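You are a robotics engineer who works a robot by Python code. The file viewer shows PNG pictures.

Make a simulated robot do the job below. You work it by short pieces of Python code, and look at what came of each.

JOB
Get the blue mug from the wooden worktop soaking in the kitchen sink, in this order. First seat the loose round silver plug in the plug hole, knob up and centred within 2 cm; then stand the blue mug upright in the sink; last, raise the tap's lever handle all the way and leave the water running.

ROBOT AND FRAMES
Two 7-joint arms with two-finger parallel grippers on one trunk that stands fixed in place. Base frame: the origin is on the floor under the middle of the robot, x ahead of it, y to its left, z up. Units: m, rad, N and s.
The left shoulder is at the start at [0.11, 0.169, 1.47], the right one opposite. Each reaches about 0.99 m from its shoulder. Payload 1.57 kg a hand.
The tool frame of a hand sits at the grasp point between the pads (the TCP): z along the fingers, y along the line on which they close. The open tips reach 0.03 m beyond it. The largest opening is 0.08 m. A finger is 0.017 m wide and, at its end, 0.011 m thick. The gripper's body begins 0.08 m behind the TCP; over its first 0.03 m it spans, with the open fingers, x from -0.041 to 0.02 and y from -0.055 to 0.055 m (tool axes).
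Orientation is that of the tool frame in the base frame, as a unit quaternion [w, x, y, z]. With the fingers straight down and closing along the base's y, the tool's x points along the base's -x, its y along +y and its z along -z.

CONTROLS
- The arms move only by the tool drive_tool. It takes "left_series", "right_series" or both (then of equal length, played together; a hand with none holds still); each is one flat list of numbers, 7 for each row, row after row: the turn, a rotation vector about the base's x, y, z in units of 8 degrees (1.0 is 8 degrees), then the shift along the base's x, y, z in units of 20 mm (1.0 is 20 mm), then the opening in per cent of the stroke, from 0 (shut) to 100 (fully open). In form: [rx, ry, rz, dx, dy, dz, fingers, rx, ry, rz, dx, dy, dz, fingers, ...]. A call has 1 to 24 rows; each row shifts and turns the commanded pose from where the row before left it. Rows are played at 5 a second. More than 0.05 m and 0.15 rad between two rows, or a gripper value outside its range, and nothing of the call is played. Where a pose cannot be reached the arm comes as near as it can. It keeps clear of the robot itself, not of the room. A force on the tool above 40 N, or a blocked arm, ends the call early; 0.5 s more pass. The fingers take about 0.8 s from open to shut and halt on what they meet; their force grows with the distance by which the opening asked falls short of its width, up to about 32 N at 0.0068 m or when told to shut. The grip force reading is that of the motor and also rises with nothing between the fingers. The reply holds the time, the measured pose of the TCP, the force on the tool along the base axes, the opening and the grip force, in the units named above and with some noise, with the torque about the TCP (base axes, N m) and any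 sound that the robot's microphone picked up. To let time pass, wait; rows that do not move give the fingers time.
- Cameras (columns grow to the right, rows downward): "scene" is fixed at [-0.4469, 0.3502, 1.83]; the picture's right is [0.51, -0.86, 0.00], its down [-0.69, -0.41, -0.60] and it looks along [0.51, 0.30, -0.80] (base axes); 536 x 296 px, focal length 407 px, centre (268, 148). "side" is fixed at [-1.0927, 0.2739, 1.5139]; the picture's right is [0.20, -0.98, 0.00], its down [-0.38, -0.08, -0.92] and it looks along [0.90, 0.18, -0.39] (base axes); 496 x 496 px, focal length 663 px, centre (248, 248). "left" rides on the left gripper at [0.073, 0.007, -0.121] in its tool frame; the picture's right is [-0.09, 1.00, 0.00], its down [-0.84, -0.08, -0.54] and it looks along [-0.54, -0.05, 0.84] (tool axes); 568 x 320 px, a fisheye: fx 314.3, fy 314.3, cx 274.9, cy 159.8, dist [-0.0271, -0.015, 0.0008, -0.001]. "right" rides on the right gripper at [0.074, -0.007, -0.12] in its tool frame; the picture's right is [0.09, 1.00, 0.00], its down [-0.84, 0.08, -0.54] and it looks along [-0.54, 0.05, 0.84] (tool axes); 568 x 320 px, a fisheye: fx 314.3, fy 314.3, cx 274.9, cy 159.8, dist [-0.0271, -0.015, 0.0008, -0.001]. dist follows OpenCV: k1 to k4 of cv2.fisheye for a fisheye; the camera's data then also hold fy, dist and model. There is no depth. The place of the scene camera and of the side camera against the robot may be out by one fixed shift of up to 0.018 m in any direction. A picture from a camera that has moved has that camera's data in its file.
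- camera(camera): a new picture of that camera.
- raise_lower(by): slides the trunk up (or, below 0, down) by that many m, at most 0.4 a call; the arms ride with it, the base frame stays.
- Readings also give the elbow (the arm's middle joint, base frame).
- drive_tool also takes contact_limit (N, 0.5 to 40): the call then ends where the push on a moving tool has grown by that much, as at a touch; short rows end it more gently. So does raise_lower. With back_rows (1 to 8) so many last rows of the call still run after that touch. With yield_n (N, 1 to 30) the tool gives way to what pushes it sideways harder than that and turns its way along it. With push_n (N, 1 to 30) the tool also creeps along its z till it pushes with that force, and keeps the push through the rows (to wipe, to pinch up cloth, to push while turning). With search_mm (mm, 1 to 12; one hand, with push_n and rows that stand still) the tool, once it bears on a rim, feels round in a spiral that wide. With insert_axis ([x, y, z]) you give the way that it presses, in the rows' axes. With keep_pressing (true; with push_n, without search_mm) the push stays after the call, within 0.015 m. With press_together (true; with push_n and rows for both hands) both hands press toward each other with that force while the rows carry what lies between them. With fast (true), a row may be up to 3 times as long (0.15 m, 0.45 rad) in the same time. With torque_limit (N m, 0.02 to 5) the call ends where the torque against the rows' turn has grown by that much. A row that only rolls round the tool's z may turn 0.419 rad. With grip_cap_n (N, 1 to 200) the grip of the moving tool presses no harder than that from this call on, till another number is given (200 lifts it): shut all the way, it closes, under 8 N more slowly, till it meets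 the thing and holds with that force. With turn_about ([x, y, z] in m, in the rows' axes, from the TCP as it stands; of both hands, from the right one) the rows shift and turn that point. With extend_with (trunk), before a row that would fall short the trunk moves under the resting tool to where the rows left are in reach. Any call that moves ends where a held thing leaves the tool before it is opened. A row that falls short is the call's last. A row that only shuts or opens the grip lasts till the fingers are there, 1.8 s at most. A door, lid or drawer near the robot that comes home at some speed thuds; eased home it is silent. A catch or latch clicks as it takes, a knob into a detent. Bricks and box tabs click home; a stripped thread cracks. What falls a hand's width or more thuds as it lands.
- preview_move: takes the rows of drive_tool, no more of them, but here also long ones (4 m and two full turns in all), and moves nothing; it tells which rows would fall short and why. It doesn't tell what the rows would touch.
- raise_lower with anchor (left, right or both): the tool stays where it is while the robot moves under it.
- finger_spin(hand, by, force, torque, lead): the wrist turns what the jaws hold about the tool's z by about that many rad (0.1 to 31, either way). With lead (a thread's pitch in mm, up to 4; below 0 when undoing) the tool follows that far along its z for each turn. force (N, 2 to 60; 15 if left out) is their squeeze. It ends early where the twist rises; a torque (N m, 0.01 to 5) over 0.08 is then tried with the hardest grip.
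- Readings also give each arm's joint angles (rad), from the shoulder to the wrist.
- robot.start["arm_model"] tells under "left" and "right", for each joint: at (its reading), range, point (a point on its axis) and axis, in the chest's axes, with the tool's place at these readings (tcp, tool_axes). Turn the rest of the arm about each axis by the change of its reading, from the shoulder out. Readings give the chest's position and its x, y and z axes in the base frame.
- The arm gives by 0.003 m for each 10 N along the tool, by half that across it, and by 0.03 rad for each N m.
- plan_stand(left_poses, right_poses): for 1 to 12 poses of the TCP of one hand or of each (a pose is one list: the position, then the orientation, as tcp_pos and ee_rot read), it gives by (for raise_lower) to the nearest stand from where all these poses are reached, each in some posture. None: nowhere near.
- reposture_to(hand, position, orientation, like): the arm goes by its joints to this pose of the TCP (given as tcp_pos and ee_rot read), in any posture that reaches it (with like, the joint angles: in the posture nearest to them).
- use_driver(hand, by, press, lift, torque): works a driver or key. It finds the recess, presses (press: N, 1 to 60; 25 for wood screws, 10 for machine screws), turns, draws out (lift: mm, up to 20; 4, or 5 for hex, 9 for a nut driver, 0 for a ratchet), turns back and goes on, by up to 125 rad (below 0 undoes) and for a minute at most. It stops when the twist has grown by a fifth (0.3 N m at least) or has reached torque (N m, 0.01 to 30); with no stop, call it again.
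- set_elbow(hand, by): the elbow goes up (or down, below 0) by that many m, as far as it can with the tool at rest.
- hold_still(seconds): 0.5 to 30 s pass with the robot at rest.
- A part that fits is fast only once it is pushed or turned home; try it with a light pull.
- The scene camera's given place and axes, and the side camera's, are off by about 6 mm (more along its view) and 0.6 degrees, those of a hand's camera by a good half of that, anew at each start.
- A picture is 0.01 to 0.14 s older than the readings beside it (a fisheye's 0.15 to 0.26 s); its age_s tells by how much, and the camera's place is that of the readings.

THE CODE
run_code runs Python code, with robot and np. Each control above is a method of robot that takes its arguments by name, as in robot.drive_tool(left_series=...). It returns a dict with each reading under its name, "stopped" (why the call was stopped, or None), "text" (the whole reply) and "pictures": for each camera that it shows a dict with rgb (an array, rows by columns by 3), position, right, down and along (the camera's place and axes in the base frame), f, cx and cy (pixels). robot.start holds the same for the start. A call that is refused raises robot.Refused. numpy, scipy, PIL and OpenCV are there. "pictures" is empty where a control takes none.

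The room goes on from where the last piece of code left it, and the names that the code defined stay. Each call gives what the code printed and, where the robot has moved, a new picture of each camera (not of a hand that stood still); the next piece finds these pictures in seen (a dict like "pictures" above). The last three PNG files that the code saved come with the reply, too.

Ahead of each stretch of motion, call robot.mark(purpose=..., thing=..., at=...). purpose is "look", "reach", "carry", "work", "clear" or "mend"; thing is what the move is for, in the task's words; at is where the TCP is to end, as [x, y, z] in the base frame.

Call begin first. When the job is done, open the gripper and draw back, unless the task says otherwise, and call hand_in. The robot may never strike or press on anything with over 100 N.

Request:
begin()

```text
The code runs in /workdir/runs/start0.
t: 0.0
left_tcp_pos: [0.6219, 0.3561, 1.1575]
left_ee_rot: [-0.001, -0.001, 1.0, -0.001]
left_force: [0.1, 0.3, -0.8]
left_torque: [0.0, 0.01, -0.02]
left_finger_gap: 0.08
left_gripper_force: 0.1
left_joint angles: [1.223, 0.565, -0.569, 0.112, 0.129, -0.688, -0.028]
left_elbow: [0.4241, 0.3477, 1.3714]
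right_tcp_pos: [0.6415, 0.1026, 1.159]
right_ee_rot: [-0.001, 0.002, 1.0, 0.0]
right_force: [0.0, 0.4, -0.1]
right_torque: [0.0, 0.0, 0.01]
right_finger_gap: 0.0801
right_gripper_force: 0.0
right_joint angles: [0.019, 0.611, -0.325, 0.026, 0.164, -0.625, 0.661]
right_elbow: [0.4835, -0.0221, 1.4036]
trunk travel left (down, up): [-0.783, 0.107]
chest position: [0.0043, 0.0015, 1.3893]
chest axes: [[1.0, -0.0004, -0.0033], [0.0004, 1.0, -0.0013], [0.0033, 0.0013, 1.0]]
at 0 s; pictures: scene, right, left, side
```

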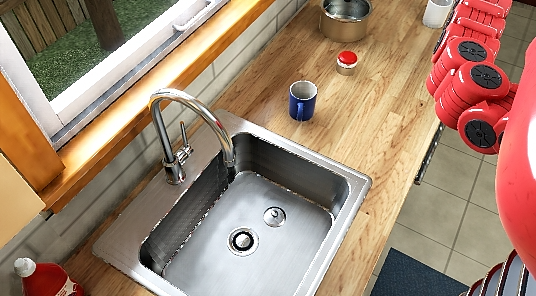

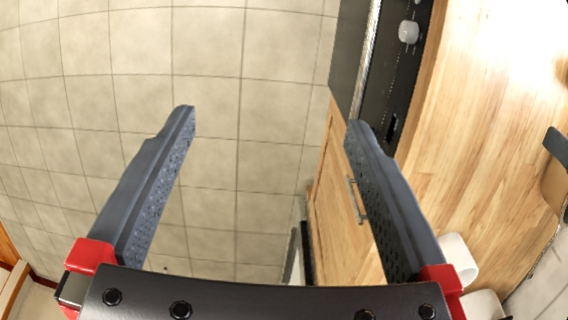

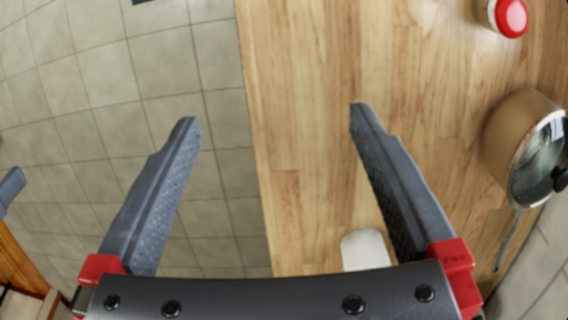

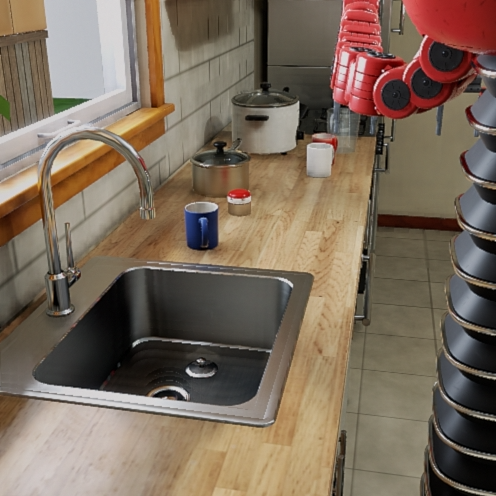

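```python
from PIL import Image
import cv2, json
S=robot.start
print(S.keys())
for k,p in S['pictures'].items():
    print(k,{a:b for a,b in p.items() if a!='rgb'})
print(S['arm_model'])
def crop(p,box,s,name):
    im=Image.fromarray(p['rgb']).crop(box); im=im.resize((im.width*s,im.height*s),Image.BICUBIC); im.save(name)
crop(S['pictures']['scene'],(120,60,380,296),5,'a.png')
crop(S['pictures']['side'],(0,110,300,440),4,'b.png')
```

```text
dict_keys(['stopped', 'text', 't', 'left_tcp_pos', 'left_ee_rot', 'left_force', 'left_torque', 'left_finger_gap', 'left_gripper_force', 'left_joint angles', 'left_elbow', 'right_tcp_pos', 'right_ee_rot', 'right_force', 'right_torque', 'right_finger_gap', 'right_gripper_force', 'right_joint angles', 'right_elbow', 'trunk travel left (down, up)', 'chest position', 'chest axes', 'pictures', 'arm_model'])
scene {'position': array([-0.4469,  0.3502,  1.83  ]), 'right': array([ 0.5096, -0.8604,  0.    ]), 'down': array([-0.6896, -0.4084, -0.598 ]), 'along': array([ 0.5145,  0.3047, -0.8015]), 'f': 406.6, 'cx': 268.0, 'cy': 148.0, 'age_s': 0.052}
right {'position': array([0.5679, 0.0948, 1.2781]), 'right': array([-9.080e-02,  9.958e-01,  3.000e-04]), 'down': array([0.8385, 0.0764, 0.5395]), 'along': array([ 0.5373,  0.0492, -0.8419]), 'f': 314.3, 'cx': 274.9, 'cy': 159.8, 'fy': 314.3, 'dist': array([-0.0271, -0.015 ,  0.0008, -0.001 ]), 'model': 'fisheye', 'age_s': 0.244}
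left {'position': array([0.55  , 0.3634, 1.2781]), 'right': array([ 0.0915,  0.9958, -0.0017]), 'down': array([ 0.8372, -0.076 ,  0.5415]), 'along': array([ 0.5391, -0.051 , -0.8407]), 'f': 314.3, 'cx': 274.9, 'cy': 159.8, 'fy': 314.3, 'dist': array([-0.0271, -0.015 ,  0.0008, -0.001 ]), 'model': 'fisheye', 'age_s': 0.213}
side {'position': array([-1.0927,  0.2739,  1.5139]), 'right': array([ 0.1957, -0.9807,  0.    ]), 'down': array([-0.379 , -0.0756, -0.9223]), 'along': array([ 0.9045,  0.1805, -0.3865]), 'f': 663.4, 'cx': 248.0, 'cy': 248.0, 'age_s': 0.027}
{'left': {'at': [1.22313, 0.56514, -0.56845, 0.11153, 0.12846, -0.68783, -0.02775], 'range': [[-2.46091, 2.46091], [-0.41888, 0.64577], [-0.62832, 0.62832], [-0.29671, 0.64577], [-2.86234, 2.86234], [-0.68068, 0.68068], [-3.00197, 3.00197]], 'point': [[0.1052, 0.1675, 0.0821], [0.134, 0.2457, -0.0759], [0.1989, 0.3341, -0.0624], [0.4214, 0.3483, -0.0121], [0.472, 0.3497, 0.0154], [0.6132, 0.3537, -0.0137], [0.6135, 0.3538, -0.0737]], 'axis': [[-0.0033, -0.0013, 1.0], [2.8206, -1.0219, 0.0079], [-0.091, -0.2359, 1.984], [0.3558, -3.9582, -0.4543], [-0.878, -0.0241, -0.478], [0.084, -2.9988, -0.0033], [-0.0057, -0.0013, 1.0]], 'slides': [False, False, False, False, False, False, False], 'tcp': [0.6144, 0.354, -0.2286], 'tool_axes': [[-1.0, -0.0003, -0.0057], [-0.0003, 1.0, 0.0013], [0.0057, 0.0013, -1.0]]}, 'right': {'at': [0.0199, 0.61017, -0.32393, 0.02583, 0.16336, -0.62553, 0.66218], 'range': [[-2.46091, 2.46091], [-0.41888, 0.64577], [-0.62832, 0.62832], [-0.29671, 0.64577], [-2.86234, 2.86234], [-0.68068, 0.68068], [-3.00197, 3.00197]], 'point': [[0.1052, -0.1712, 0.0817], [0.1928, -0.1728, -0.07], [0.3014, -0.1566, -0.0408], [0.479, -0.0214, 0.0157], [0.5222, 0.0123, 0.0333], [0.6332, 0.0987, -0.0142], [0.6335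, 0.0988, -0.0742]], 'axis': [[0.0033, 0.0013, -1.0], [-0.0598, -2.9994, -0.004], [0.5201, -0.0078, -1.9312], [2.2669, -3.2361, 0.6236], [0.7509, 0.585, 0.3064], [1.843, -2.3672, 0.0032], [0.005, 0.0026, -1.0]], 'slides': [False, False, False, False, False, False, False], 'tcp': [0.6343, 0.0992, -0.2292], 'tool_axes': [[-1.0, 0.0007, -0.005], [0.0007, 1.0, 0.0026], [0.005, 0.0026, -1.0]]}}
at 0 s; pictures: a.png, b.png
```

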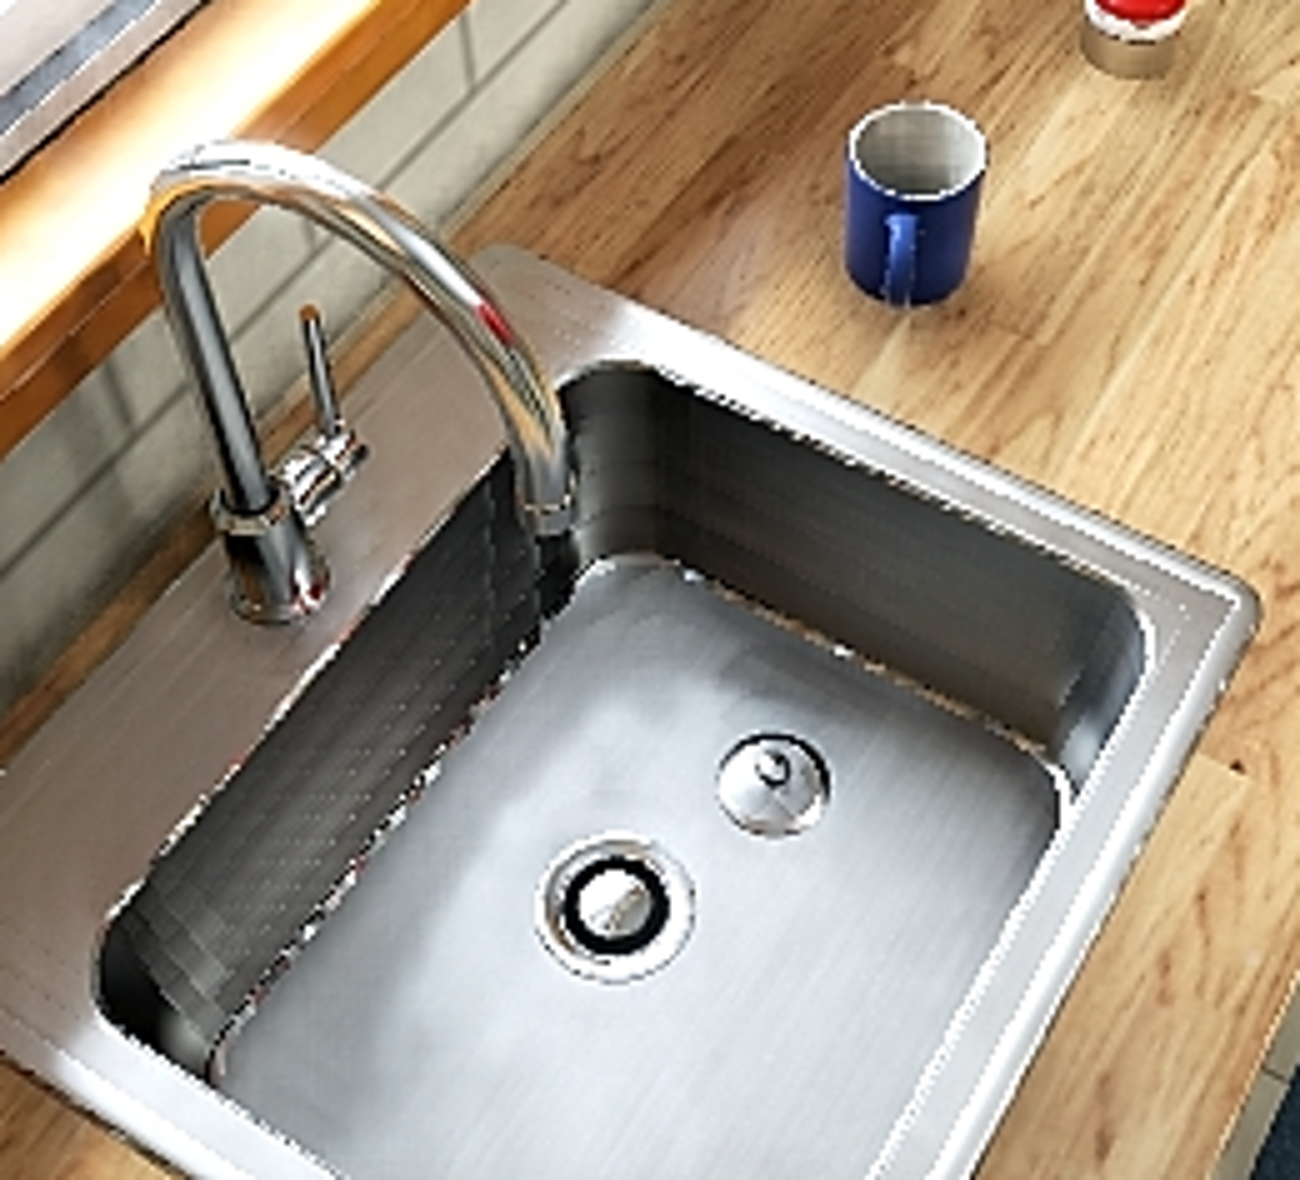

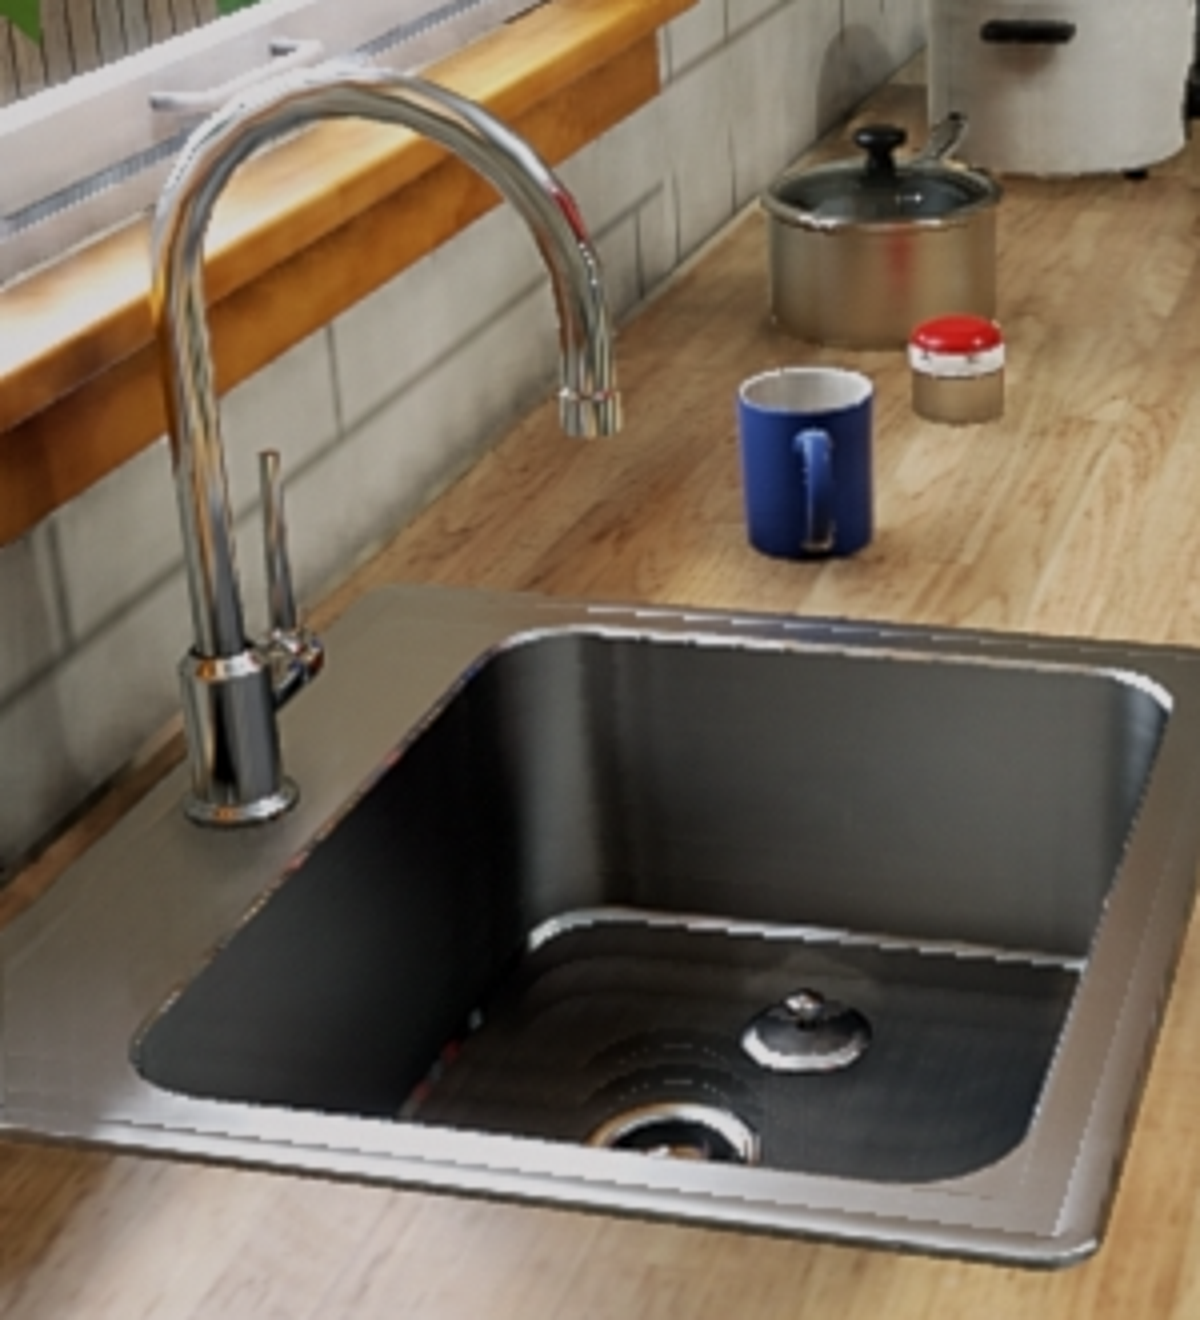

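```python
from scipy.spatial.transform import Rotation as R
np.set_printoptions(precision=4,suppress=True)
def ray(p,u,v):
    if p.get('model')=='fisheye':
        K=np.array([[p['f'],0,p['cx']],[0,p['fy'],p['cy']],[0,0,1.]])
        x,y=cv2.fisheye.undistortPoints(np.array([[[u,v]]],float),K,np.array(p['dist'],float))[0,0]
    else:
        x,y=(u-p['cx'])/p['f'],(v-p['cy'])/p['f']
    d=np.array(p['along'])+x*np.array(p['right'])+y*np.array(p['down'])
    return np.array(p['position']),d/np.linalg.norm(d)
def proj(p,X):
    X=np.atleast_2d(X).astype(float)-p['position']
    c=np.stack([X@p['right'],X@p['down'],X@p['along']],1)
    if p.get('model')=='fisheye':
        r=np.hypot(c[:,0],c[:,1]); th=np.arctan2(r,c[:,2]); k=p['dist']
        td=th*(1+k[0]*th**2+k[1]*th**4+k[2]*th**6+k[3]*th**8)
        return np.stack([p['cx']+p['f']*td*c[:,0]/r,p['cy']+p['fy']*td*c[:,1]/r],1)
    return np.stack([p['cx']+p['f']*c[:,0]/c[:,2],p['cy']+p['f']*c[:,1]/c[:,2]],1)
def tri(*rs):
    A=np.zeros((3,3));b=np.zeros(3)
    for o,d in rs:
        M=np.eye(3)-np.outer(d,d);A+=M;b+=M@o
    X=np.linalg.solve(A,b)
    return X,[float(np.linalg.norm(np.cross(X-o,d))) for o,d in rs]
def onz(p,u,v,z):
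    o,d=ray(p,u,v); return o+d*(z-o[2])/d[2]
sc=S['pictures']['scene']; sd=S['pictures']['side']
A=lambda x,y: ray(sc,120+x/5-.5,60+y/5-.5)
B=lambda x,y: ray(sd,x/4-.5,110+y/4-.5)
for n,a,b in [('knob',(772,765),(803,1002)),('plug',(774,785),(806,1038)),('hole',(615,906),(672,1150)),('mugtop',(917,150),(806,390)),('levertop',(310,313),(269,455)),('leverbase',(332,428),(285,630)),('spout',(550,525),(592,430)),('tapbase',(280,590),(240,800)),('red',(1135,-10),(957,333)),('arc',(290,175),(370,90))]:
    print(n,*tri(A(*a),B(*b)))
def avg(cam,n=6):
    ps=[robot.camera(camera=cam)['pictures'][cam] for i in range(n)]
    p=dict(ps[-1]); p['rgb']=np.mean([q['rgb'] for q in ps],0).round().astype(np.uint8); return p
sc=avg('scene');sd=avg('side')
crop(sc,(140,100,220,200),12,'a.png')
crop(sd,(30,210,110,330),10,'b.png')
im=Image.new('RGB',(1280,640))
im.paste(Image.fromarray(sc['rgb']).crop((220,190,300,270)).resize((640,640),Image.BICUBIC),(0,0))
im.paste(Image.fromarray(sd['rgb']).crop((145,335,225,415)).resize((640,640),Image.BICUBIC),(640,0))
im.save('c.png')
```

```text
knob [0.0416 0.6101 0.7702] [0.008891036413549542, 0.00889103641354961]
plug [0.0406 0.6083 0.7491] [0.008420051055060164, 0.008420051055060204]
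hole [-0.0723  0.6457  0.7532] [0.00922479666612445, 0.009224796666124573]
mugtop [0.3055 0.6724 1.0112] [0.008862774225336103, 0.008862774225336252]
levertop [0.0006 0.852  1.0713] [0.007714575270577047, 0.00771457527057745]
leverbase [-0.0029  0.853   0.9813] [0.008581310883042013, 0.008581310883041843]
spout [-0.0706  0.6608  1.1219] [0.005970280550549843, 0.005970280550550194]
tapbase [-0.0722  0.8479  0.9235] [0.006764135656819724, 0.00676413565681978]
red [0.5325 0.6332 0.9757] [0.010087936343166874, 0.010087936343166706]
arc [-0.066   0.7592  1.2695] [0.01460613995188813, 0.014606139951888164]
at 0 s; pictures: a.png, b.png, c.png
```

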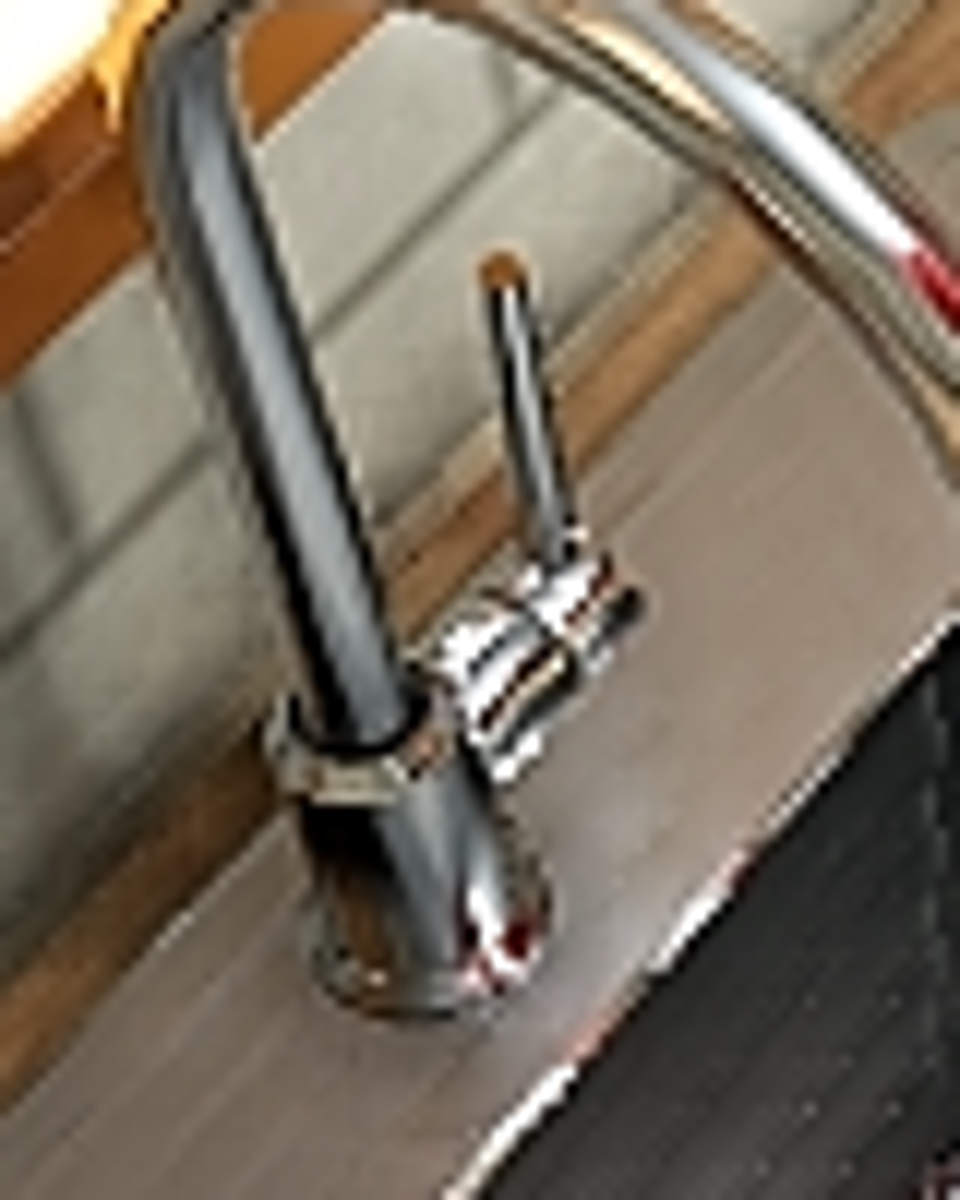

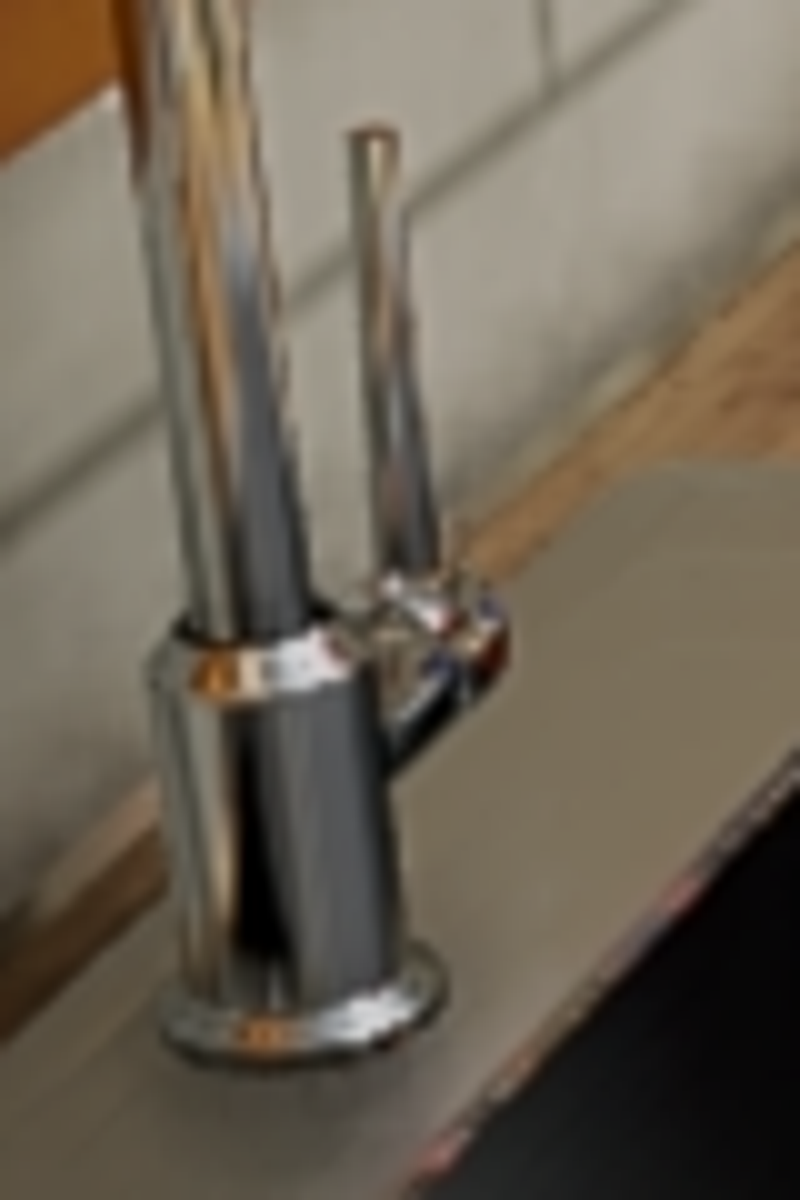

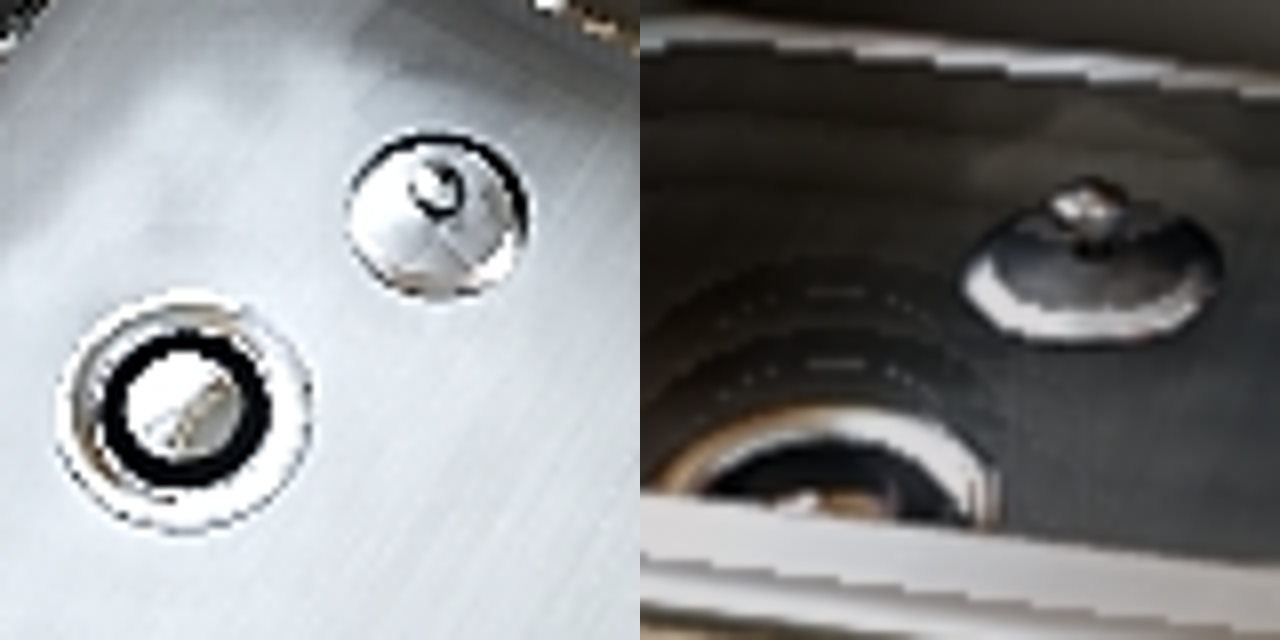

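```python
Az=lambda x,y,z: onz(sc,120+x/5-.5,60+y/5-.5,z)
Bz=lambda x,y,z: onz(sd,x/4-.5,110+y/4-.5,z)
for n,a in [('far rim',(850,460)),('far rim2',(1080,570)),('front rim',(1075,800)),('front rim2',(880,1170)),('back rim',(400,570)),('back rim2',(200,810)),('near rim',(250,1120)),('corner',(1260,595)),('mugbase',(905,260))]:
    print(n,Az(*a,0.922))
for n,a in [('far rim',(850,655)),('front rim',(1080,980)),('back rim',(300,870)),('near rim',(500,1130)),('corner',(1090,1265)),('mugbase',(810,535))]:
    print('side',n,Bz(*a,0.922))
print('floor edge',Az(850,655,0.75),Bz(850,935,0.75))
lf=S['pictures']['left']
print('red',tri(ray(sc,347,57),ray(sd,239,193),ray(lf,511,16)),tri(ray(sc,347,57),ray(lf,511,16)),tri(ray(sd,239,193),ray(lf,511,16)))
print('counter edge',onz(lf,250,140,0.92),onz(sc,400,211,0.92),onz(sd,351,350,0.92))
print('wall', Bz(500,440,0.92),Az(560,125,0.92))
def Q(Rm):
    q=R.from_matrix(Rm).as_quat(); return [q[3],q[0],q[1],q[2]]
def M(q): return R.from_quat([q[1],q[2],q[3],q[0]]).as_matrix()
D0=np.diag([-1.,1,-1])
def ori(yaw,tilt=0):
    # tilt: fingers lean forward (away from the camera side)
    return (R.from_euler('z',yaw,degrees=True)*R.from_euler('y',-tilt,degrees=True)).as_matrix()@D0
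for yaw in (60,90,120):
  poses=[[0.04,0.61,0.785]+Q(ori(yaw)),[-0.072,0.645,0.775]+Q(ori(yaw)),[0.3,0.64,1.0]+Q(ori(yaw)),[0.3,0.64,1.08]+Q(ori(yaw)),[0.0,0.85,1.06]+Q(ori(110,60))]
  print(yaw,robot.plan_stand(left_poses=poses)['text'])
crop(sd,(300,0,496,200),5,'a.png')
crop(sc,(400,0,536,200),5,'b.png')
```

```text
far rim [0.1559 0.638  0.922 ]
far rim2 [0.1547 0.4977 0.922 ]
front rim [0.0304 0.4425 0.922 ]
front rim2 [-0.1767  0.4399  0.922 ]
back rim [-0.0298  0.8091  0.922 ]
back rim2 [-0.1935  0.8099  0.922 ]
near rim [-0.3006  0.6923  0.922 ]
corner [0.1887 0.4093 0.922 ]
mugbase [0.3024 0.6812 0.922 ]
side far rim [0.142 0.598 0.922]
side front rim [-0.1515  0.4251  0.922 ]
side back rim [-0.1289  0.7843  0.922 ]
side near rim [-0.2999  0.6236  0.922 ]
side corner [-0.336   0.3905  0.922 ]
side mugbase [0.2996 0.6619 0.922 ]
floor edge [0.1398 0.6208 0.75  ] [0.1431 0.602  0.75  ]
red (array([0.5667, 0.6426, 0.9605]), [0.011899392842534079, 0.012735347172992668, 0.007716231792643309]) (array([0.5702, 0.6559, 0.9497]), [0.004243800016972607, 0.004243800016972773]) (array([0.5699, 0.6357, 0.9668]), [0.007447188138233455, 0.007447188138233589])
counter edge [0.746  0.3121 0.92  ] [0.1363 0.3116 0.92  ] [-0.1073  0.2926  0.92  ]
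wall [0.4214 0.9011 0.92  ] [0.2939 0.923  0.92  ]
60 by: None
90 by: None
120 by: None
at 0 s; pictures: scene, side, a.png, b.png
```

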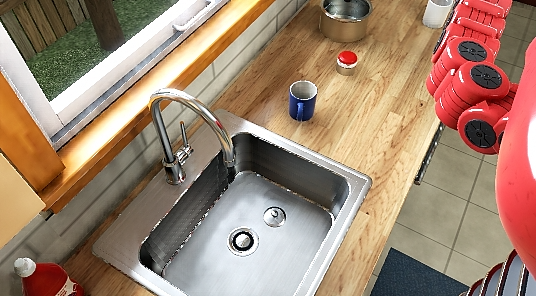

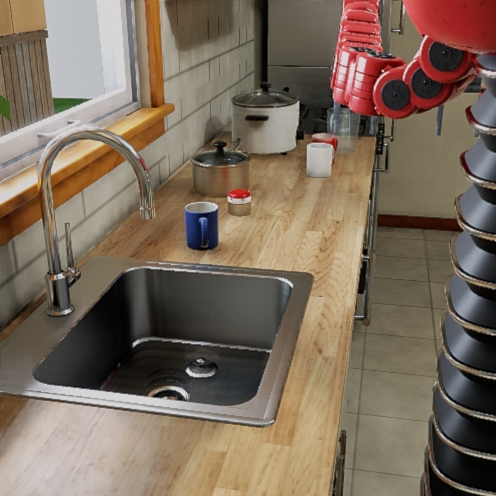

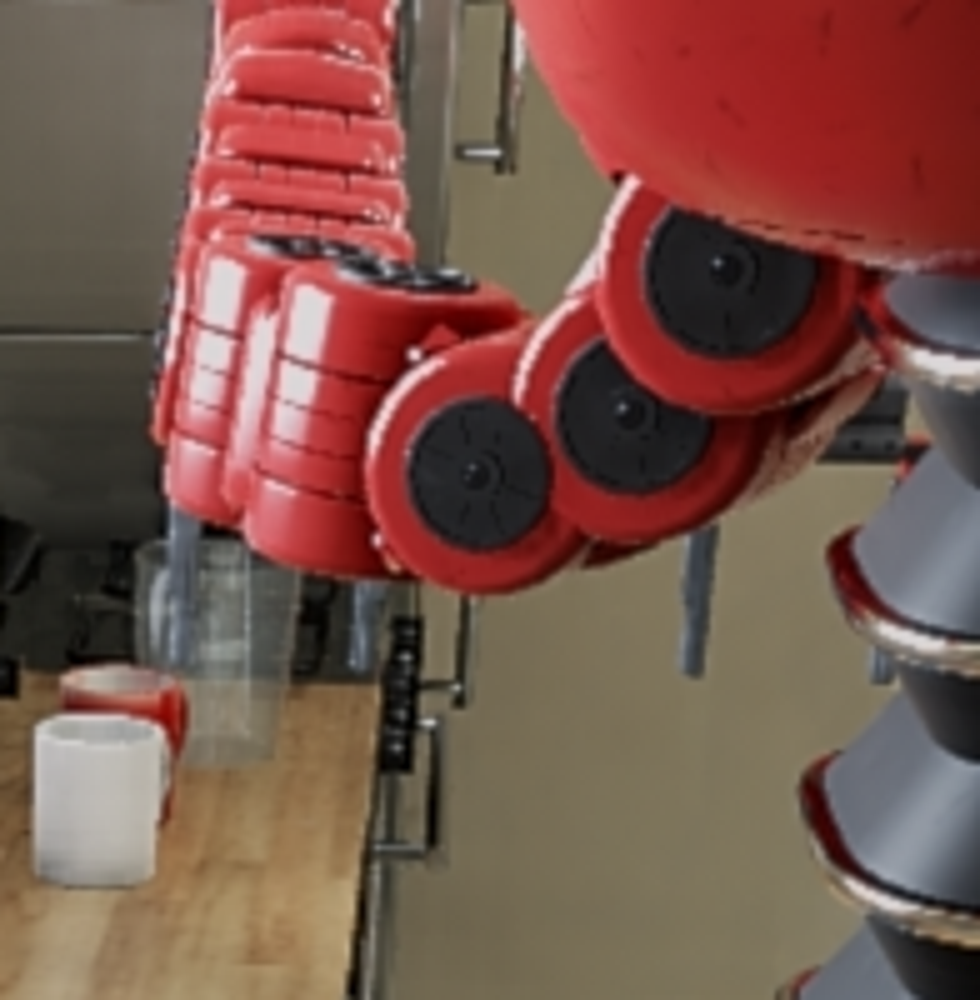

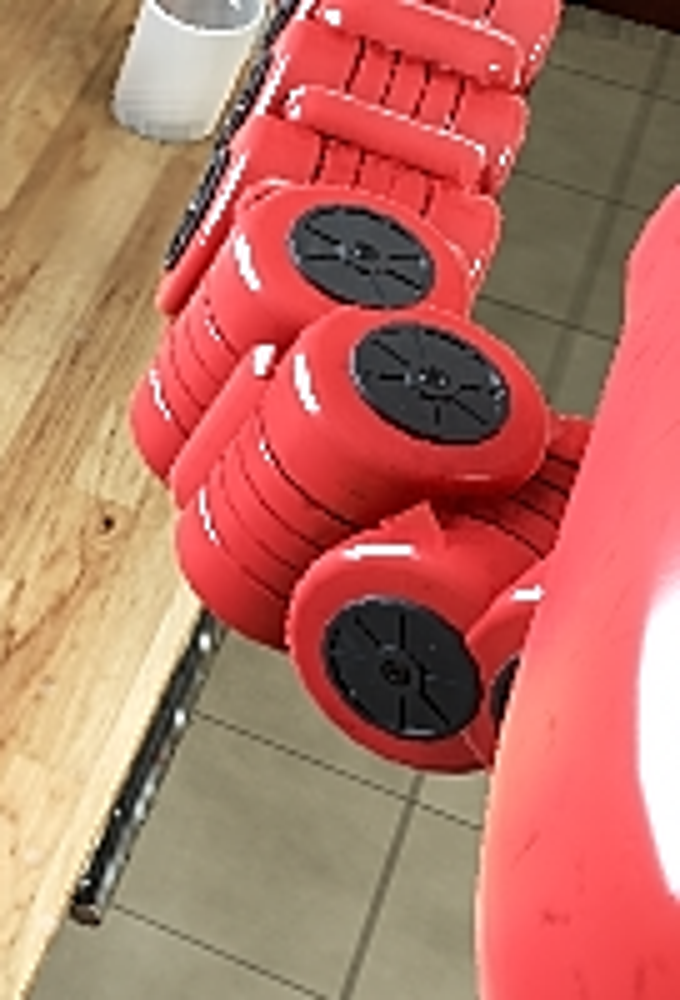

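```python
def ps(*pl):
    return robot.plan_stand(left_poses=[list(map(float,p))+list(map(float,Q(o))) for p,o in pl]).get('by')
for n,p in [('plug',[0.04,0.61,0.785]),('hole',[-0.072,0.645,0.775]),('above',[0.06,0.58,1.05]),('mug',[0.3,0.64,1.0]),('mugup',[0.3,0.64,1.08])]:
    print(n,[(yaw,t,ps((p,ori(yaw,t)))) for yaw in (45,90) for t in (0,15,30)])
print([(yaw,t,ps(([0,0.85,1.06],ori(yaw,t)))) for yaw in (90,110,130) for t in (30,45,60,75,90)])
```

```text
plug [(45, 0, -0.1), (45, 15, -0.1), (45, 30, -0.1), (90, 0, -0.1), (90, 15, 0.0), (90, 30, 0.0)]
hole [(45, 0, -0.2), (45, 15, -0.2), (45, 30, -0.2), (90, 0, -0.2), (90, 15, -0.1), (90, 30, -0.1)]
above [(45, 0, 0.1), (45, 15, 0.0), (45, 30, 0.0), (90, 0, 0.1), (90, 15, 0.0), (90, 30, 0.1)]
mug [(45, 0, 0.0), (45, 15, 0.0), (45, 30, 0.0), (90, 0, 0.0), (90, 15, 0.0), (90, 30, 0.0)]
mugup [(45, 0, 0.1), (45, 15, 0.0), (45, 30, 0.0), (90, 0, 0.1), (90, 15, 0.0), (90, 30, 0.0)]
[(90, 30, -0.1), (90, 45, 0.0), (90, 60, 0.0), (90, 75, 0.0), (90, 90, -0.1), (110, 30, -0.1), (110, 45, 0.0), (110, 60, 0.0), (110, 75, 0.0), (110, 90, -0.1), (130, 30, -0.1), (130, 45, 0.0), (130, 60, 0.0), (130, 75, -0.1), (130, 90, -0.1)]
at 0 s; pictures: scene, side
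```

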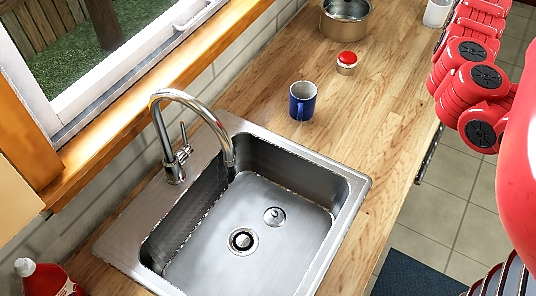

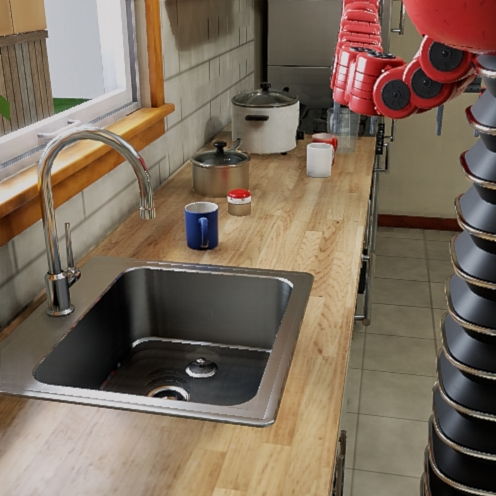

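```python
from scipy.optimize import least_squares
am=S['arm_model']
def rot(ax,a): return R.from_rotvec(np.array(ax,float)*a).as_matrix()
def _r(i,a):
    c,s=np.cos(a),np.sin(a)
    if i==0: return np.array([[1,0,0],[0,c,-s],[0,s,c]])
    if i==1: return np.array([[c,0,s],[0,1,0],[-s,0,c]])
    return np.array([[c,-s,0],[s,c,0],[0,0,1]])
def fk(q,L,sh):
    p=np.array(sh,float);Rm=np.eye(3);pts=[p];key=[p]
    def go(l):
        nonlocal p
        p=p-Rm[:,2]*l;pts.append(p)
    Rm=Rm@_r(2,q[0])
    for l in (L[0],L[1],L[1]): go(l);Rm=Rm@_r(1,-q[1])
    key.append(p)
    for l in (L[2],L[3]): go(l);Rm=Rm@_r(0,q[2])
    key.append(p)
    for l in (L[4],L[5],L[5],L[5]): go(l);Rm=Rm@_r(1,-q[3])
    key.append(p)
    go(L[6]);Rm=Rm@_r(2,q[4]);key.append(p)
    for l in (L[7],L[8],L[8]): go(l);Rm=Rm@_r(1,-q[5])
    key.append(p)
    go(L[9]);Rm=Rm@_r(2,q[6]);key.append(p)
    go(L[10])
    return p,Rm@D0,np.array(pts),np.array(key)
def res(L):
    out=[]
    for h,m in (('left',np.array([1,1,1])),('right',np.array([1,-1,1]))):
        P=np.array(am[h]['point'])*m
        p,Rm,pts,key=fk(am[h]['at'],L,[0,0,0])
        a=np.array(am[h]['axis'][0])*m; a=a*np.sign(a[2])
        T=rot(np.cross([0,0,1],a),1)
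        out+=list((key@T.T+P[0]-P).ravel())+list(T@p+P[0]-np.array(am[h]['tcp'])*m)
    return np.r_[out,(L-0.058)*1e-3]
r=least_squares(res,np.ones(11)*0.06);LL=r.x;print(LL,np.abs(r.fun).max())
SH0=np.array(S['chest position'])+np.array(S['chest axes']).T@np.array(am['left']['point'][0]);print(SH0)
print(fk(S['left_joint angles'],LL,SH0)[:3])
```

```text
[0.085  0.0576 0.0576 0.0575 0.0579 0.0575 0.0576 0.0545 0.0576 0.06
 0.155 ] 9.695256361546073e-05
[0.1098 0.1691 1.4708]
(array([0.6183, 0.3544, 1.1585]), array([[-1.    ,  0.0018,  0.0037],
       [ 0.0018,  1.    , -0.0005],
       [-0.0037, -0.0005, -1.    ]]), array([[0.1098, 0.1691, 1.4708],
       [0.1098, 0.1691, 1.3859],
       [0.1203, 0.1981, 1.3372],
       [0.1381, 0.247 , 1.3126],
       [0.1576, 0.3008, 1.3198],
       [0.2031, 0.3354, 1.3258],
       [0.2607, 0.3402, 1.3288],
       [0.3173, 0.3441, 1.3381],
       [0.3725, 0.3472, 1.3537],
       [0.4258, 0.3494, 1.3753],
       [0.4764, 0.3508, 1.4028],
       [0.5242, 0.3521, 1.4287],
       [0.5808, 0.3535, 1.4178],
       [0.6175, 0.3545, 1.3734],
       [0.6177, 0.3544, 1.3135],
       [0.6183, 0.3544, 1.1585]]))
at 0 s; pictures: none, as the robot has not moved
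```

```python
RNG=np.array(am['left']['range'])
def ik(p,Rm,q0,by,w=0.002):
    sh=SH0+[0,0,by]
    def f(q):
        a,b,_,_=fk(q,LL,sh)
        return np.r_[a-p,0.2*R.from_matrix(b@Rm.T).as_rotvec(),w*(q-q0)]
    r=least_squares(f,np.clip(q0,RNG[:,0]+1e-4,RNG[:,1]-1e-4),bounds=(RNG[:,0],RNG[:,1]))
    return r.x,np.linalg.norm(r.fun[:6])
TAP=np.array([[-0.071,0.85,z] for z in np.linspace(0.92,1.18,14)]+[[-0.071,0.755+0.095*np.cos(a),1.18+0.095*np.sin(a)] for a in np.linspace(0,np.pi,16)]+[[-0.071,0.66,z] for z in np.linspace(1.18,1.12,5)])
def clear(q,by):
    pts=fk(q,LL,SH0+[0,0,by])[2]
    P=np.concatenate([np.linspace(a,b,5) for a,b in zip(pts[:-1],pts[1:])])
    dt=np.linalg.norm(P[:,None]-TAP[None],axis=2).min()
    dr=np.hypot(np.maximum(P[:,1]-0.44,0),np.maximum(P[:,2]-0.925,0)).min()
    return round(dt,3),round(dr,3)
q0=np.array([2.2,0.5,-0.3,0,0,-0.5,0])
for by in (-0.1,-0.14,-0.18):
    print(by)
    for n,p,o in [('above',[0.06,0.58,0.98],ori(90,10)),('plug',[0.04,0.61,0.785],ori(90,10)),('hole',[-0.072,0.645,0.775],ori(90,10)),('holeup',[-0.072,0.645,0.81],ori(90,10)),('holeup0',[-0.072,0.645,0.81],ori(90,0)),('mugup',[0.3,0.64,1.06],ori(60,0)),('mugup',[0.3,0.64,1.08],ori(60,10)),('lever',[0,0.85,1.06],ori(115,60))]:
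        q,e=ik(np.array(p),o,q0,by);print(' ',n,q.round(2),round(e,4),clear(q,by))
def rows(p0,R0,way,step=0.035,ang=0.12):
    # way: list of (pos,Rm,grip)
    out=[];p=np.array(p0,float);Rm=R0
    for P,O,g in way:
        out+=list(R.from_matrix(O@Rm.T).as_rotvec()/np.radians(8))+list((np.array(P)-p)/0.02)+[g]
        p=np.array(P,float);Rm=O
    return [float(x) for x in out]
pv=robot.preview_move(left_series=rows(S['left_tcp_pos'],M(S['left_ee_rot']),[([0.36,0.52,1.15],ori(45,5),60),([0.08,0.57,1.1],ori(90,10),50)]))
print(pv)
```

```text
-0.1
  above [ 2.46  0.65 -0.6  -0.06  0.32 -0.59  0.26] 0.1125 (np.float64(0.157), np.float64(0.211))
  plug [ 2.43  0.64 -0.63 -0.3   0.69 -0.18 -0.21] 0.0311 (np.float64(0.135), np.float64(0.179))
  hole [ 2.46  0.61 -0.44 -0.3   0.49 -0.15 -0.45] 0.0058 (np.float64(0.088), np.float64(0.183))
  holeup [ 2.46  0.64 -0.46 -0.3   0.57 -0.18 -0.46] 0.0139 (np.float64(0.064), np.float64(0.198))
  holeup0 [ 2.26  0.63 -0.29 -0.29  0.28 -0.23 -0.35] 0.0 (np.float64(0.042), np.float64(0.205))
  mugup [ 2.18  0.6  -0.63  0.09  0.27 -0.68  0.23] 0.011 (np.float64(0.289), np.float64(0.247))
  mugup [ 2.2   0.6  -0.63  0.12  0.28 -0.68  0.23] 0.0339 (np.float64(0.284), np.float64(0.272))
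  lever [ 1.71  0.27 -0.15  0.4  -0.56 -0.46  0.2 ] 0.0 (np.float64(0.071), np.float64(0.118))
-0.14
  above [ 2.46  0.65 -0.58 -0.01  0.31 -0.66  0.29] 0.1152 (np.float64(0.159), np.float64(0.216))
  plug [ 2.46  0.65 -0.63 -0.26  0.57 -0.24 -0.1 ] 0.0497 (np.float64(0.129), np.float64(0.196))
  hole [ 2.46  0.65 -0.46 -0.3   0.58 -0.19 -0.47] 0.015 (np.float64(0.08), np.float64(0.194))
  holeup [ 2.46  0.65 -0.43 -0.26  0.48 -0.25 -0.41] 0.0325 (np.float64(0.055), np.float64(0.213))
  holeup0 [ 2.46  0.65 -0.45 -0.24  0.37 -0.3  -0.28] 0.0092 (np.float64(0.038), np.float64(0.21))
  mugup [ 2.22  0.65 -0.63  0.1   0.41 -0.68  0.26] 0.0074 (np.float64(0.28), np.float64(0.244))
  mugup [ 2.25  0.65 -0.63  0.12  0.43 -0.68  0.27] 0.0256 (np.float64(0.276), np.float64(0.259))
  lever [ 1.7   0.29 -0.14  0.41 -0.55 -0.49  0.17] 0.0 (np.float64(0.071), np.float64(0.094))
-0.18
  above [ 2.46  0.65 -0.55  0.02  0.34 -0.68  0.28] 0.1168 (np.float64(0.145), np.float64(0.219))
  plug [ 2.46  0.65 -0.61 -0.21  0.43 -0.33  0.04] 0.0676 (np.float64(0.129), np.float64(0.208))
  hole [ 2.46  0.65 -0.43 -0.26  0.47 -0.26 -0.4 ] 0.0348 (np.float64(0.071), np.float64(0.213))
  holeup [ 2.46  0.65 -0.41 -0.22  0.38 -0.33 -0.33] 0.049 (np.float64(0.042), np.float64(0.219))
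  holeup0 [ 2.46  0.65 -0.42 -0.2   0.32 -0.38 -0.24] 0.024 (np.float64(0.029), np.float64(0.218))
  mugup [ 2.27  0.65 -0.63  0.12  0.47 -0.68  0.27] 0.0295 (np.float64(0.266), np.float64(0.219))
  mugup [ 2.31  0.65 -0.63  0.15  0.49 -0.68  0.28] 0.0284 (np.float64(0.261), np.float64(0.219))
  lever [ 1.69  0.32 -0.14  0.41 -0.55 -0.52  0.15] 0.0 (np.float64(0.071), np.float64(0.073))
{'stopped': None, 'text': 'left hand would fall short: row 1, 2 (row 1: joint 3, 6 at its end (1 is at the shoulder); short by 0.282 m and 0.716 rad; the last pose is in reach with the trunk moved by 0.1 m; with extend_with the robot looks for a place from which the rows are in reach)', 'left hand would fall short': 'row 1, 2 (row 1: joint 3, 6 at its end (1 is at the shoulder); short by 0.282 m and 0.716 rad; the last pose is in reach with the trunk moved by 0.1 m; with extend_with the robot looks for a place from which the rows are in reach)', 'pictures': {}}
at 0 s; pictures: scene, side
```

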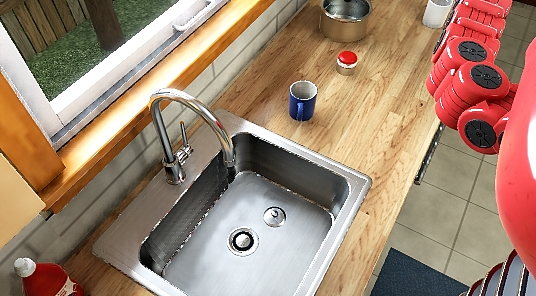

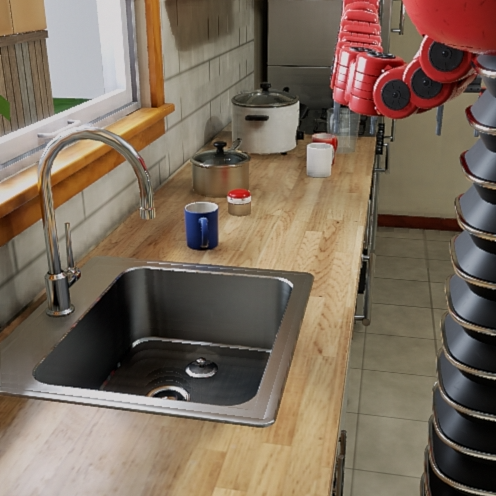

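```python
import time
rng=np.random.default_rng(0)
def margin(q): return np.min(np.minimum(q-RNG[:,0],RNG[:,1]-q)*np.array([1,3,2,4,1,3,1]))
def allik(p,o,by,n=10):
    out=[]
    for i in range(n):
        q0=rng.uniform(RNG[:,0],RNG[:,1])*[1,1,1,1,0.5,1,0.3];q0[0]=rng.uniform(0.5,2.4);q0[5]=-abs(q0[5])
        q,e=ik(np.array(p),o,q0,by,w=0.001)
        if e<0.001: out.append(q)
    return out
t=time.time()
for by in (0,-0.05,-0.1):
  for n,p,o in [('plug',[0.04,0.61,0.785],ori(90,0)),('plug10',[0.04,0.61,0.785],ori(90,10)),('hole',[-0.072,0.645,0.775],ori(90,0)),('hole10',[-0.072,0.645,0.775],ori(90,10))]:
    s=allik(p,o,by,6);print(by,n)
    for q in sorted(s,key=lambda q:q[0]): print('    ',q.round(2),round(margin(q),2),*clear(q,by))
print(time.time()-t)
```

```text
0 plug
     [ 0.48  0.21  0.63 -0.03  0.95 -0.41 -0.4 ] 0.0 0.155 0.17
     [ 1.22  0.14  0.37  0.28  0.67 -0.54  0.04] 0.42 0.153 0.146
     [ 1.43  0.53  0.24 -0.3  -0.01 -0.13 -0.32] 0.0 0.137 0.17
     [ 1.85  0.15 -0.1   0.33 -0.19 -0.59 -0.23] 0.27 0.161 0.123
     [ 2.28  0.13 -0.4   0.27 -0.72 -0.53 -0.35] 0.18 0.16 0.149
     [ 2.46  0.12 -0.49  0.22  2.26  0.51  2.8 ] 0.0 0.159 0.161
0 plug10
     [ 0.82  0.48  0.63 -0.25  0.51 -0.15 -0.95] 0.0 0.17 0.143
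     [ 1.44  0.09  0.28  0.37  0.53 -0.52  0.08] 0.48 0.183 0.117
     [ 1.83  0.09 -0.08  0.39 -0.11 -0.55 -0.25] 0.38 0.186 0.102
     [ 1.98  0.09 -0.21  0.38 -0.35 -0.54 -0.37] 0.42 0.187 0.111
     [ 2.46  0.52 -0.55 -0.3  -0.2  -0.07  0.4 ] 0.0 0.158 0.143
0 hole
     [-0.71 -0.34  0.29 -0.02  2.82 -0.39 -0.22] 0.05 0.08 0.203
     [ 1.47  0.31  0.28  0.06  0.34 -0.42 -0.47] 0.7 0.082 0.197
     [ 1.47  0.31  0.27  0.06  0.34 -0.42 -0.46] 0.71 0.083 0.196
     [ 1.64  0.28  0.18  0.13  0.25 -0.46 -0.39] 0.66 0.086 0.176
     [ 1.87  0.27  0.04  0.16  0.06 -0.48 -0.37] 0.59 0.088 0.166
     [ 1.98  0.27 -0.03  0.16 -0.04 -0.48 -0.36] 0.49 0.088 0.166
0 hole10
     [ 1.23  0.19  0.43  0.13  0.78 -0.41 -0.41] 0.39 0.118 0.158
     [ 1.38  0.19  0.37  0.18  0.67 -0.43 -0.36] 0.52 0.12 0.15
     [ 1.76  0.19  0.15  0.25  0.31 -0.47 -0.35] 0.62 0.122 0.132
     [ 1.8   0.19  0.12  0.25  0.26 -0.48 -0.36] 0.61 0.122 0.131
     [ 2.01  0.19 -0.03  0.26  0.03 -0.48 -0.42] 0.45 0.122 0.128
     [ 2.18  0.19 -0.14  0.25 -0.16 -0.48 -0.46] 0.28 0.122 0.132
-0.05 plug
     [ 0.85  0.08  0.63  0.23  1.17 -0.53  0.11] 0.0 0.151 0.151
     [ 1.13  0.58  0.51 -0.3  -0.32 -0.17 -0.29] 0.0 0.14 0.17
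     [ 1.13  0.58  0.51 -0.3  -0.32 -0.17 -0.29] 0.0 0.14 0.17
     [ 1.92  0.14 -0.2   0.38 -0.4  -0.65 -0.33] 0.09 0.165 0.093
     [ 2.13  0.13 -0.38  0.34 -0.71 -0.61 -0.42] 0.21 0.165 0.113
     [ 2.33  0.12 -0.5   0.3  -0.93 -0.57 -0.45] 0.13 0.163 0.131
-0.05 plug10
     [ 1.17  0.05  0.55  0.36  1.04 -0.5   0.28] 0.15 0.178 0.128
     [ 1.43  0.08  0.37  0.41  0.71 -0.57  0.18] 0.34 0.182 0.096
     [ 1.45  0.09  0.34  0.41  0.67 -0.57  0.17] 0.32 0.183 0.093
     [ 1.48  0.09  0.32  0.42  0.62 -0.58  0.15] 0.3 0.183 0.089
-0.05 hole
     [ 1.26  0.27  0.43  0.12  0.55 -0.5  -0.43] 0.41 0.089 0.16
     [ 1.43  0.25  0.34  0.18  0.48 -0.53 -0.35] 0.45 0.091 0.142
     [ 1.71  0.24  0.16  0.24  0.24 -0.57 -0.33] 0.34 0.093 0.125
     [ 1.73  0.52  0.15 -0.22 -0.   -0.23 -0.46] 0.3 0.056 0.205
     [ 1.86  0.24  0.06  0.25  0.09 -0.58 -0.35] 0.31 0.094 0.12
-0.05 hole10
     [ 1.73  0.18  0.2   0.31  0.4  -0.54 -0.28] 0.41 0.127 0.098
     [ 2.02  0.18 -0.04  0.33  0.   -0.56 -0.42] 0.35 0.127 0.09
     [ 2.1   0.18 -0.1   0.32 -0.11 -0.56 -0.45] 0.36 0.126 0.092
     [ 2.2   0.18 -0.19  0.32 -0.25 -0.55 -0.5 ] 0.26 0.126 0.097
     [ 2.3   0.56 -0.28 -0.3   0.28 -0.1  -0.44] 0.0 0.091 0.176
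     [ 2.46  0.17 -0.37  0.27 -0.55 -0.52 -0.57] 0.0 0.123 0.114
-0.1 plug
     [ 1.28  0.14  0.48  0.37  0.93 -0.64  0.2 ] 0.12 0.153 0.092
     [ 2.01  0.15 -0.35  0.4  -0.71 -0.68 -0.47] 0.0 0.168 0.072
     [ 2.01  0.15 -0.35  0.4  -0.71 -0.68 -0.47] 0.0 0.168 0.072
-0.1 plug10
     [ 1.6   0.1   0.27  0.47  0.58 -0.66  0.15] 0.07 0.185 0.044
     [ 1.64  0.1   0.2   0.48  0.46 -0.67  0.08] 0.02 0.186 0.037
     [ 1.67  0.1   0.17  0.48  0.39 -0.68  0.04] 0.0 0.187 0.033
     [ 1.67  0.1   0.17  0.48  0.39 -0.68  0.04] 0.0 0.187 0.033
     [ 1.85  0.1  -0.2   0.48 -0.39 -0.68 -0.4 ] 0.0 0.188 0.036
-0.1 hole
     [ 1.48  0.24  0.36  0.26  0.54 -0.61 -0.27] 0.22 0.095 0.102
     [ 1.51  0.24  0.34  0.26  0.51 -0.61 -0.27] 0.2 0.096 0.099
     [ 1.65  0.24  0.24  0.29  0.37 -0.63 -0.28] 0.14 0.097 0.089
     [ 1.74  0.24  0.17  0.3   0.27 -0.64 -0.3 ] 0.12 0.097 0.085
     [ 1.74  0.59  0.17 -0.28 -0.11 -0.21 -0.41] 0.06 0.054 0.205
     [ 2.04  0.24 -0.09  0.31 -0.14 -0.65 -0.4 ] 0.09 0.097 0.081
-0.1 hole10
     [ 1.1   0.13  0.63  0.21  1.12 -0.5  -0.21] 0.0 0.124 0.118
     [ 1.41  0.62  0.51 -0.3  -0.25 -0.14 -0.62] 0.0 0.095 0.176
     [ 1.43  0.16  0.47  0.3   0.86 -0.55 -0.16] 0.32 0.127 0.092
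     [ 1.61  0.17  0.34  0.34  0.66 -0.58 -0.17] 0.29 0.129 0.075
     [ 1.83  0.18  0.15  0.37  0.35 -0.62 -0.27] 0.18 0.131 0.057
     [ 2.14  0.18 -0.16  0.37 -0.22 -0.63 -0.5 ] 0.17 0.13 0.057
4.23864483833313
at 0 s; pictures: none, as the robot has not moved
```

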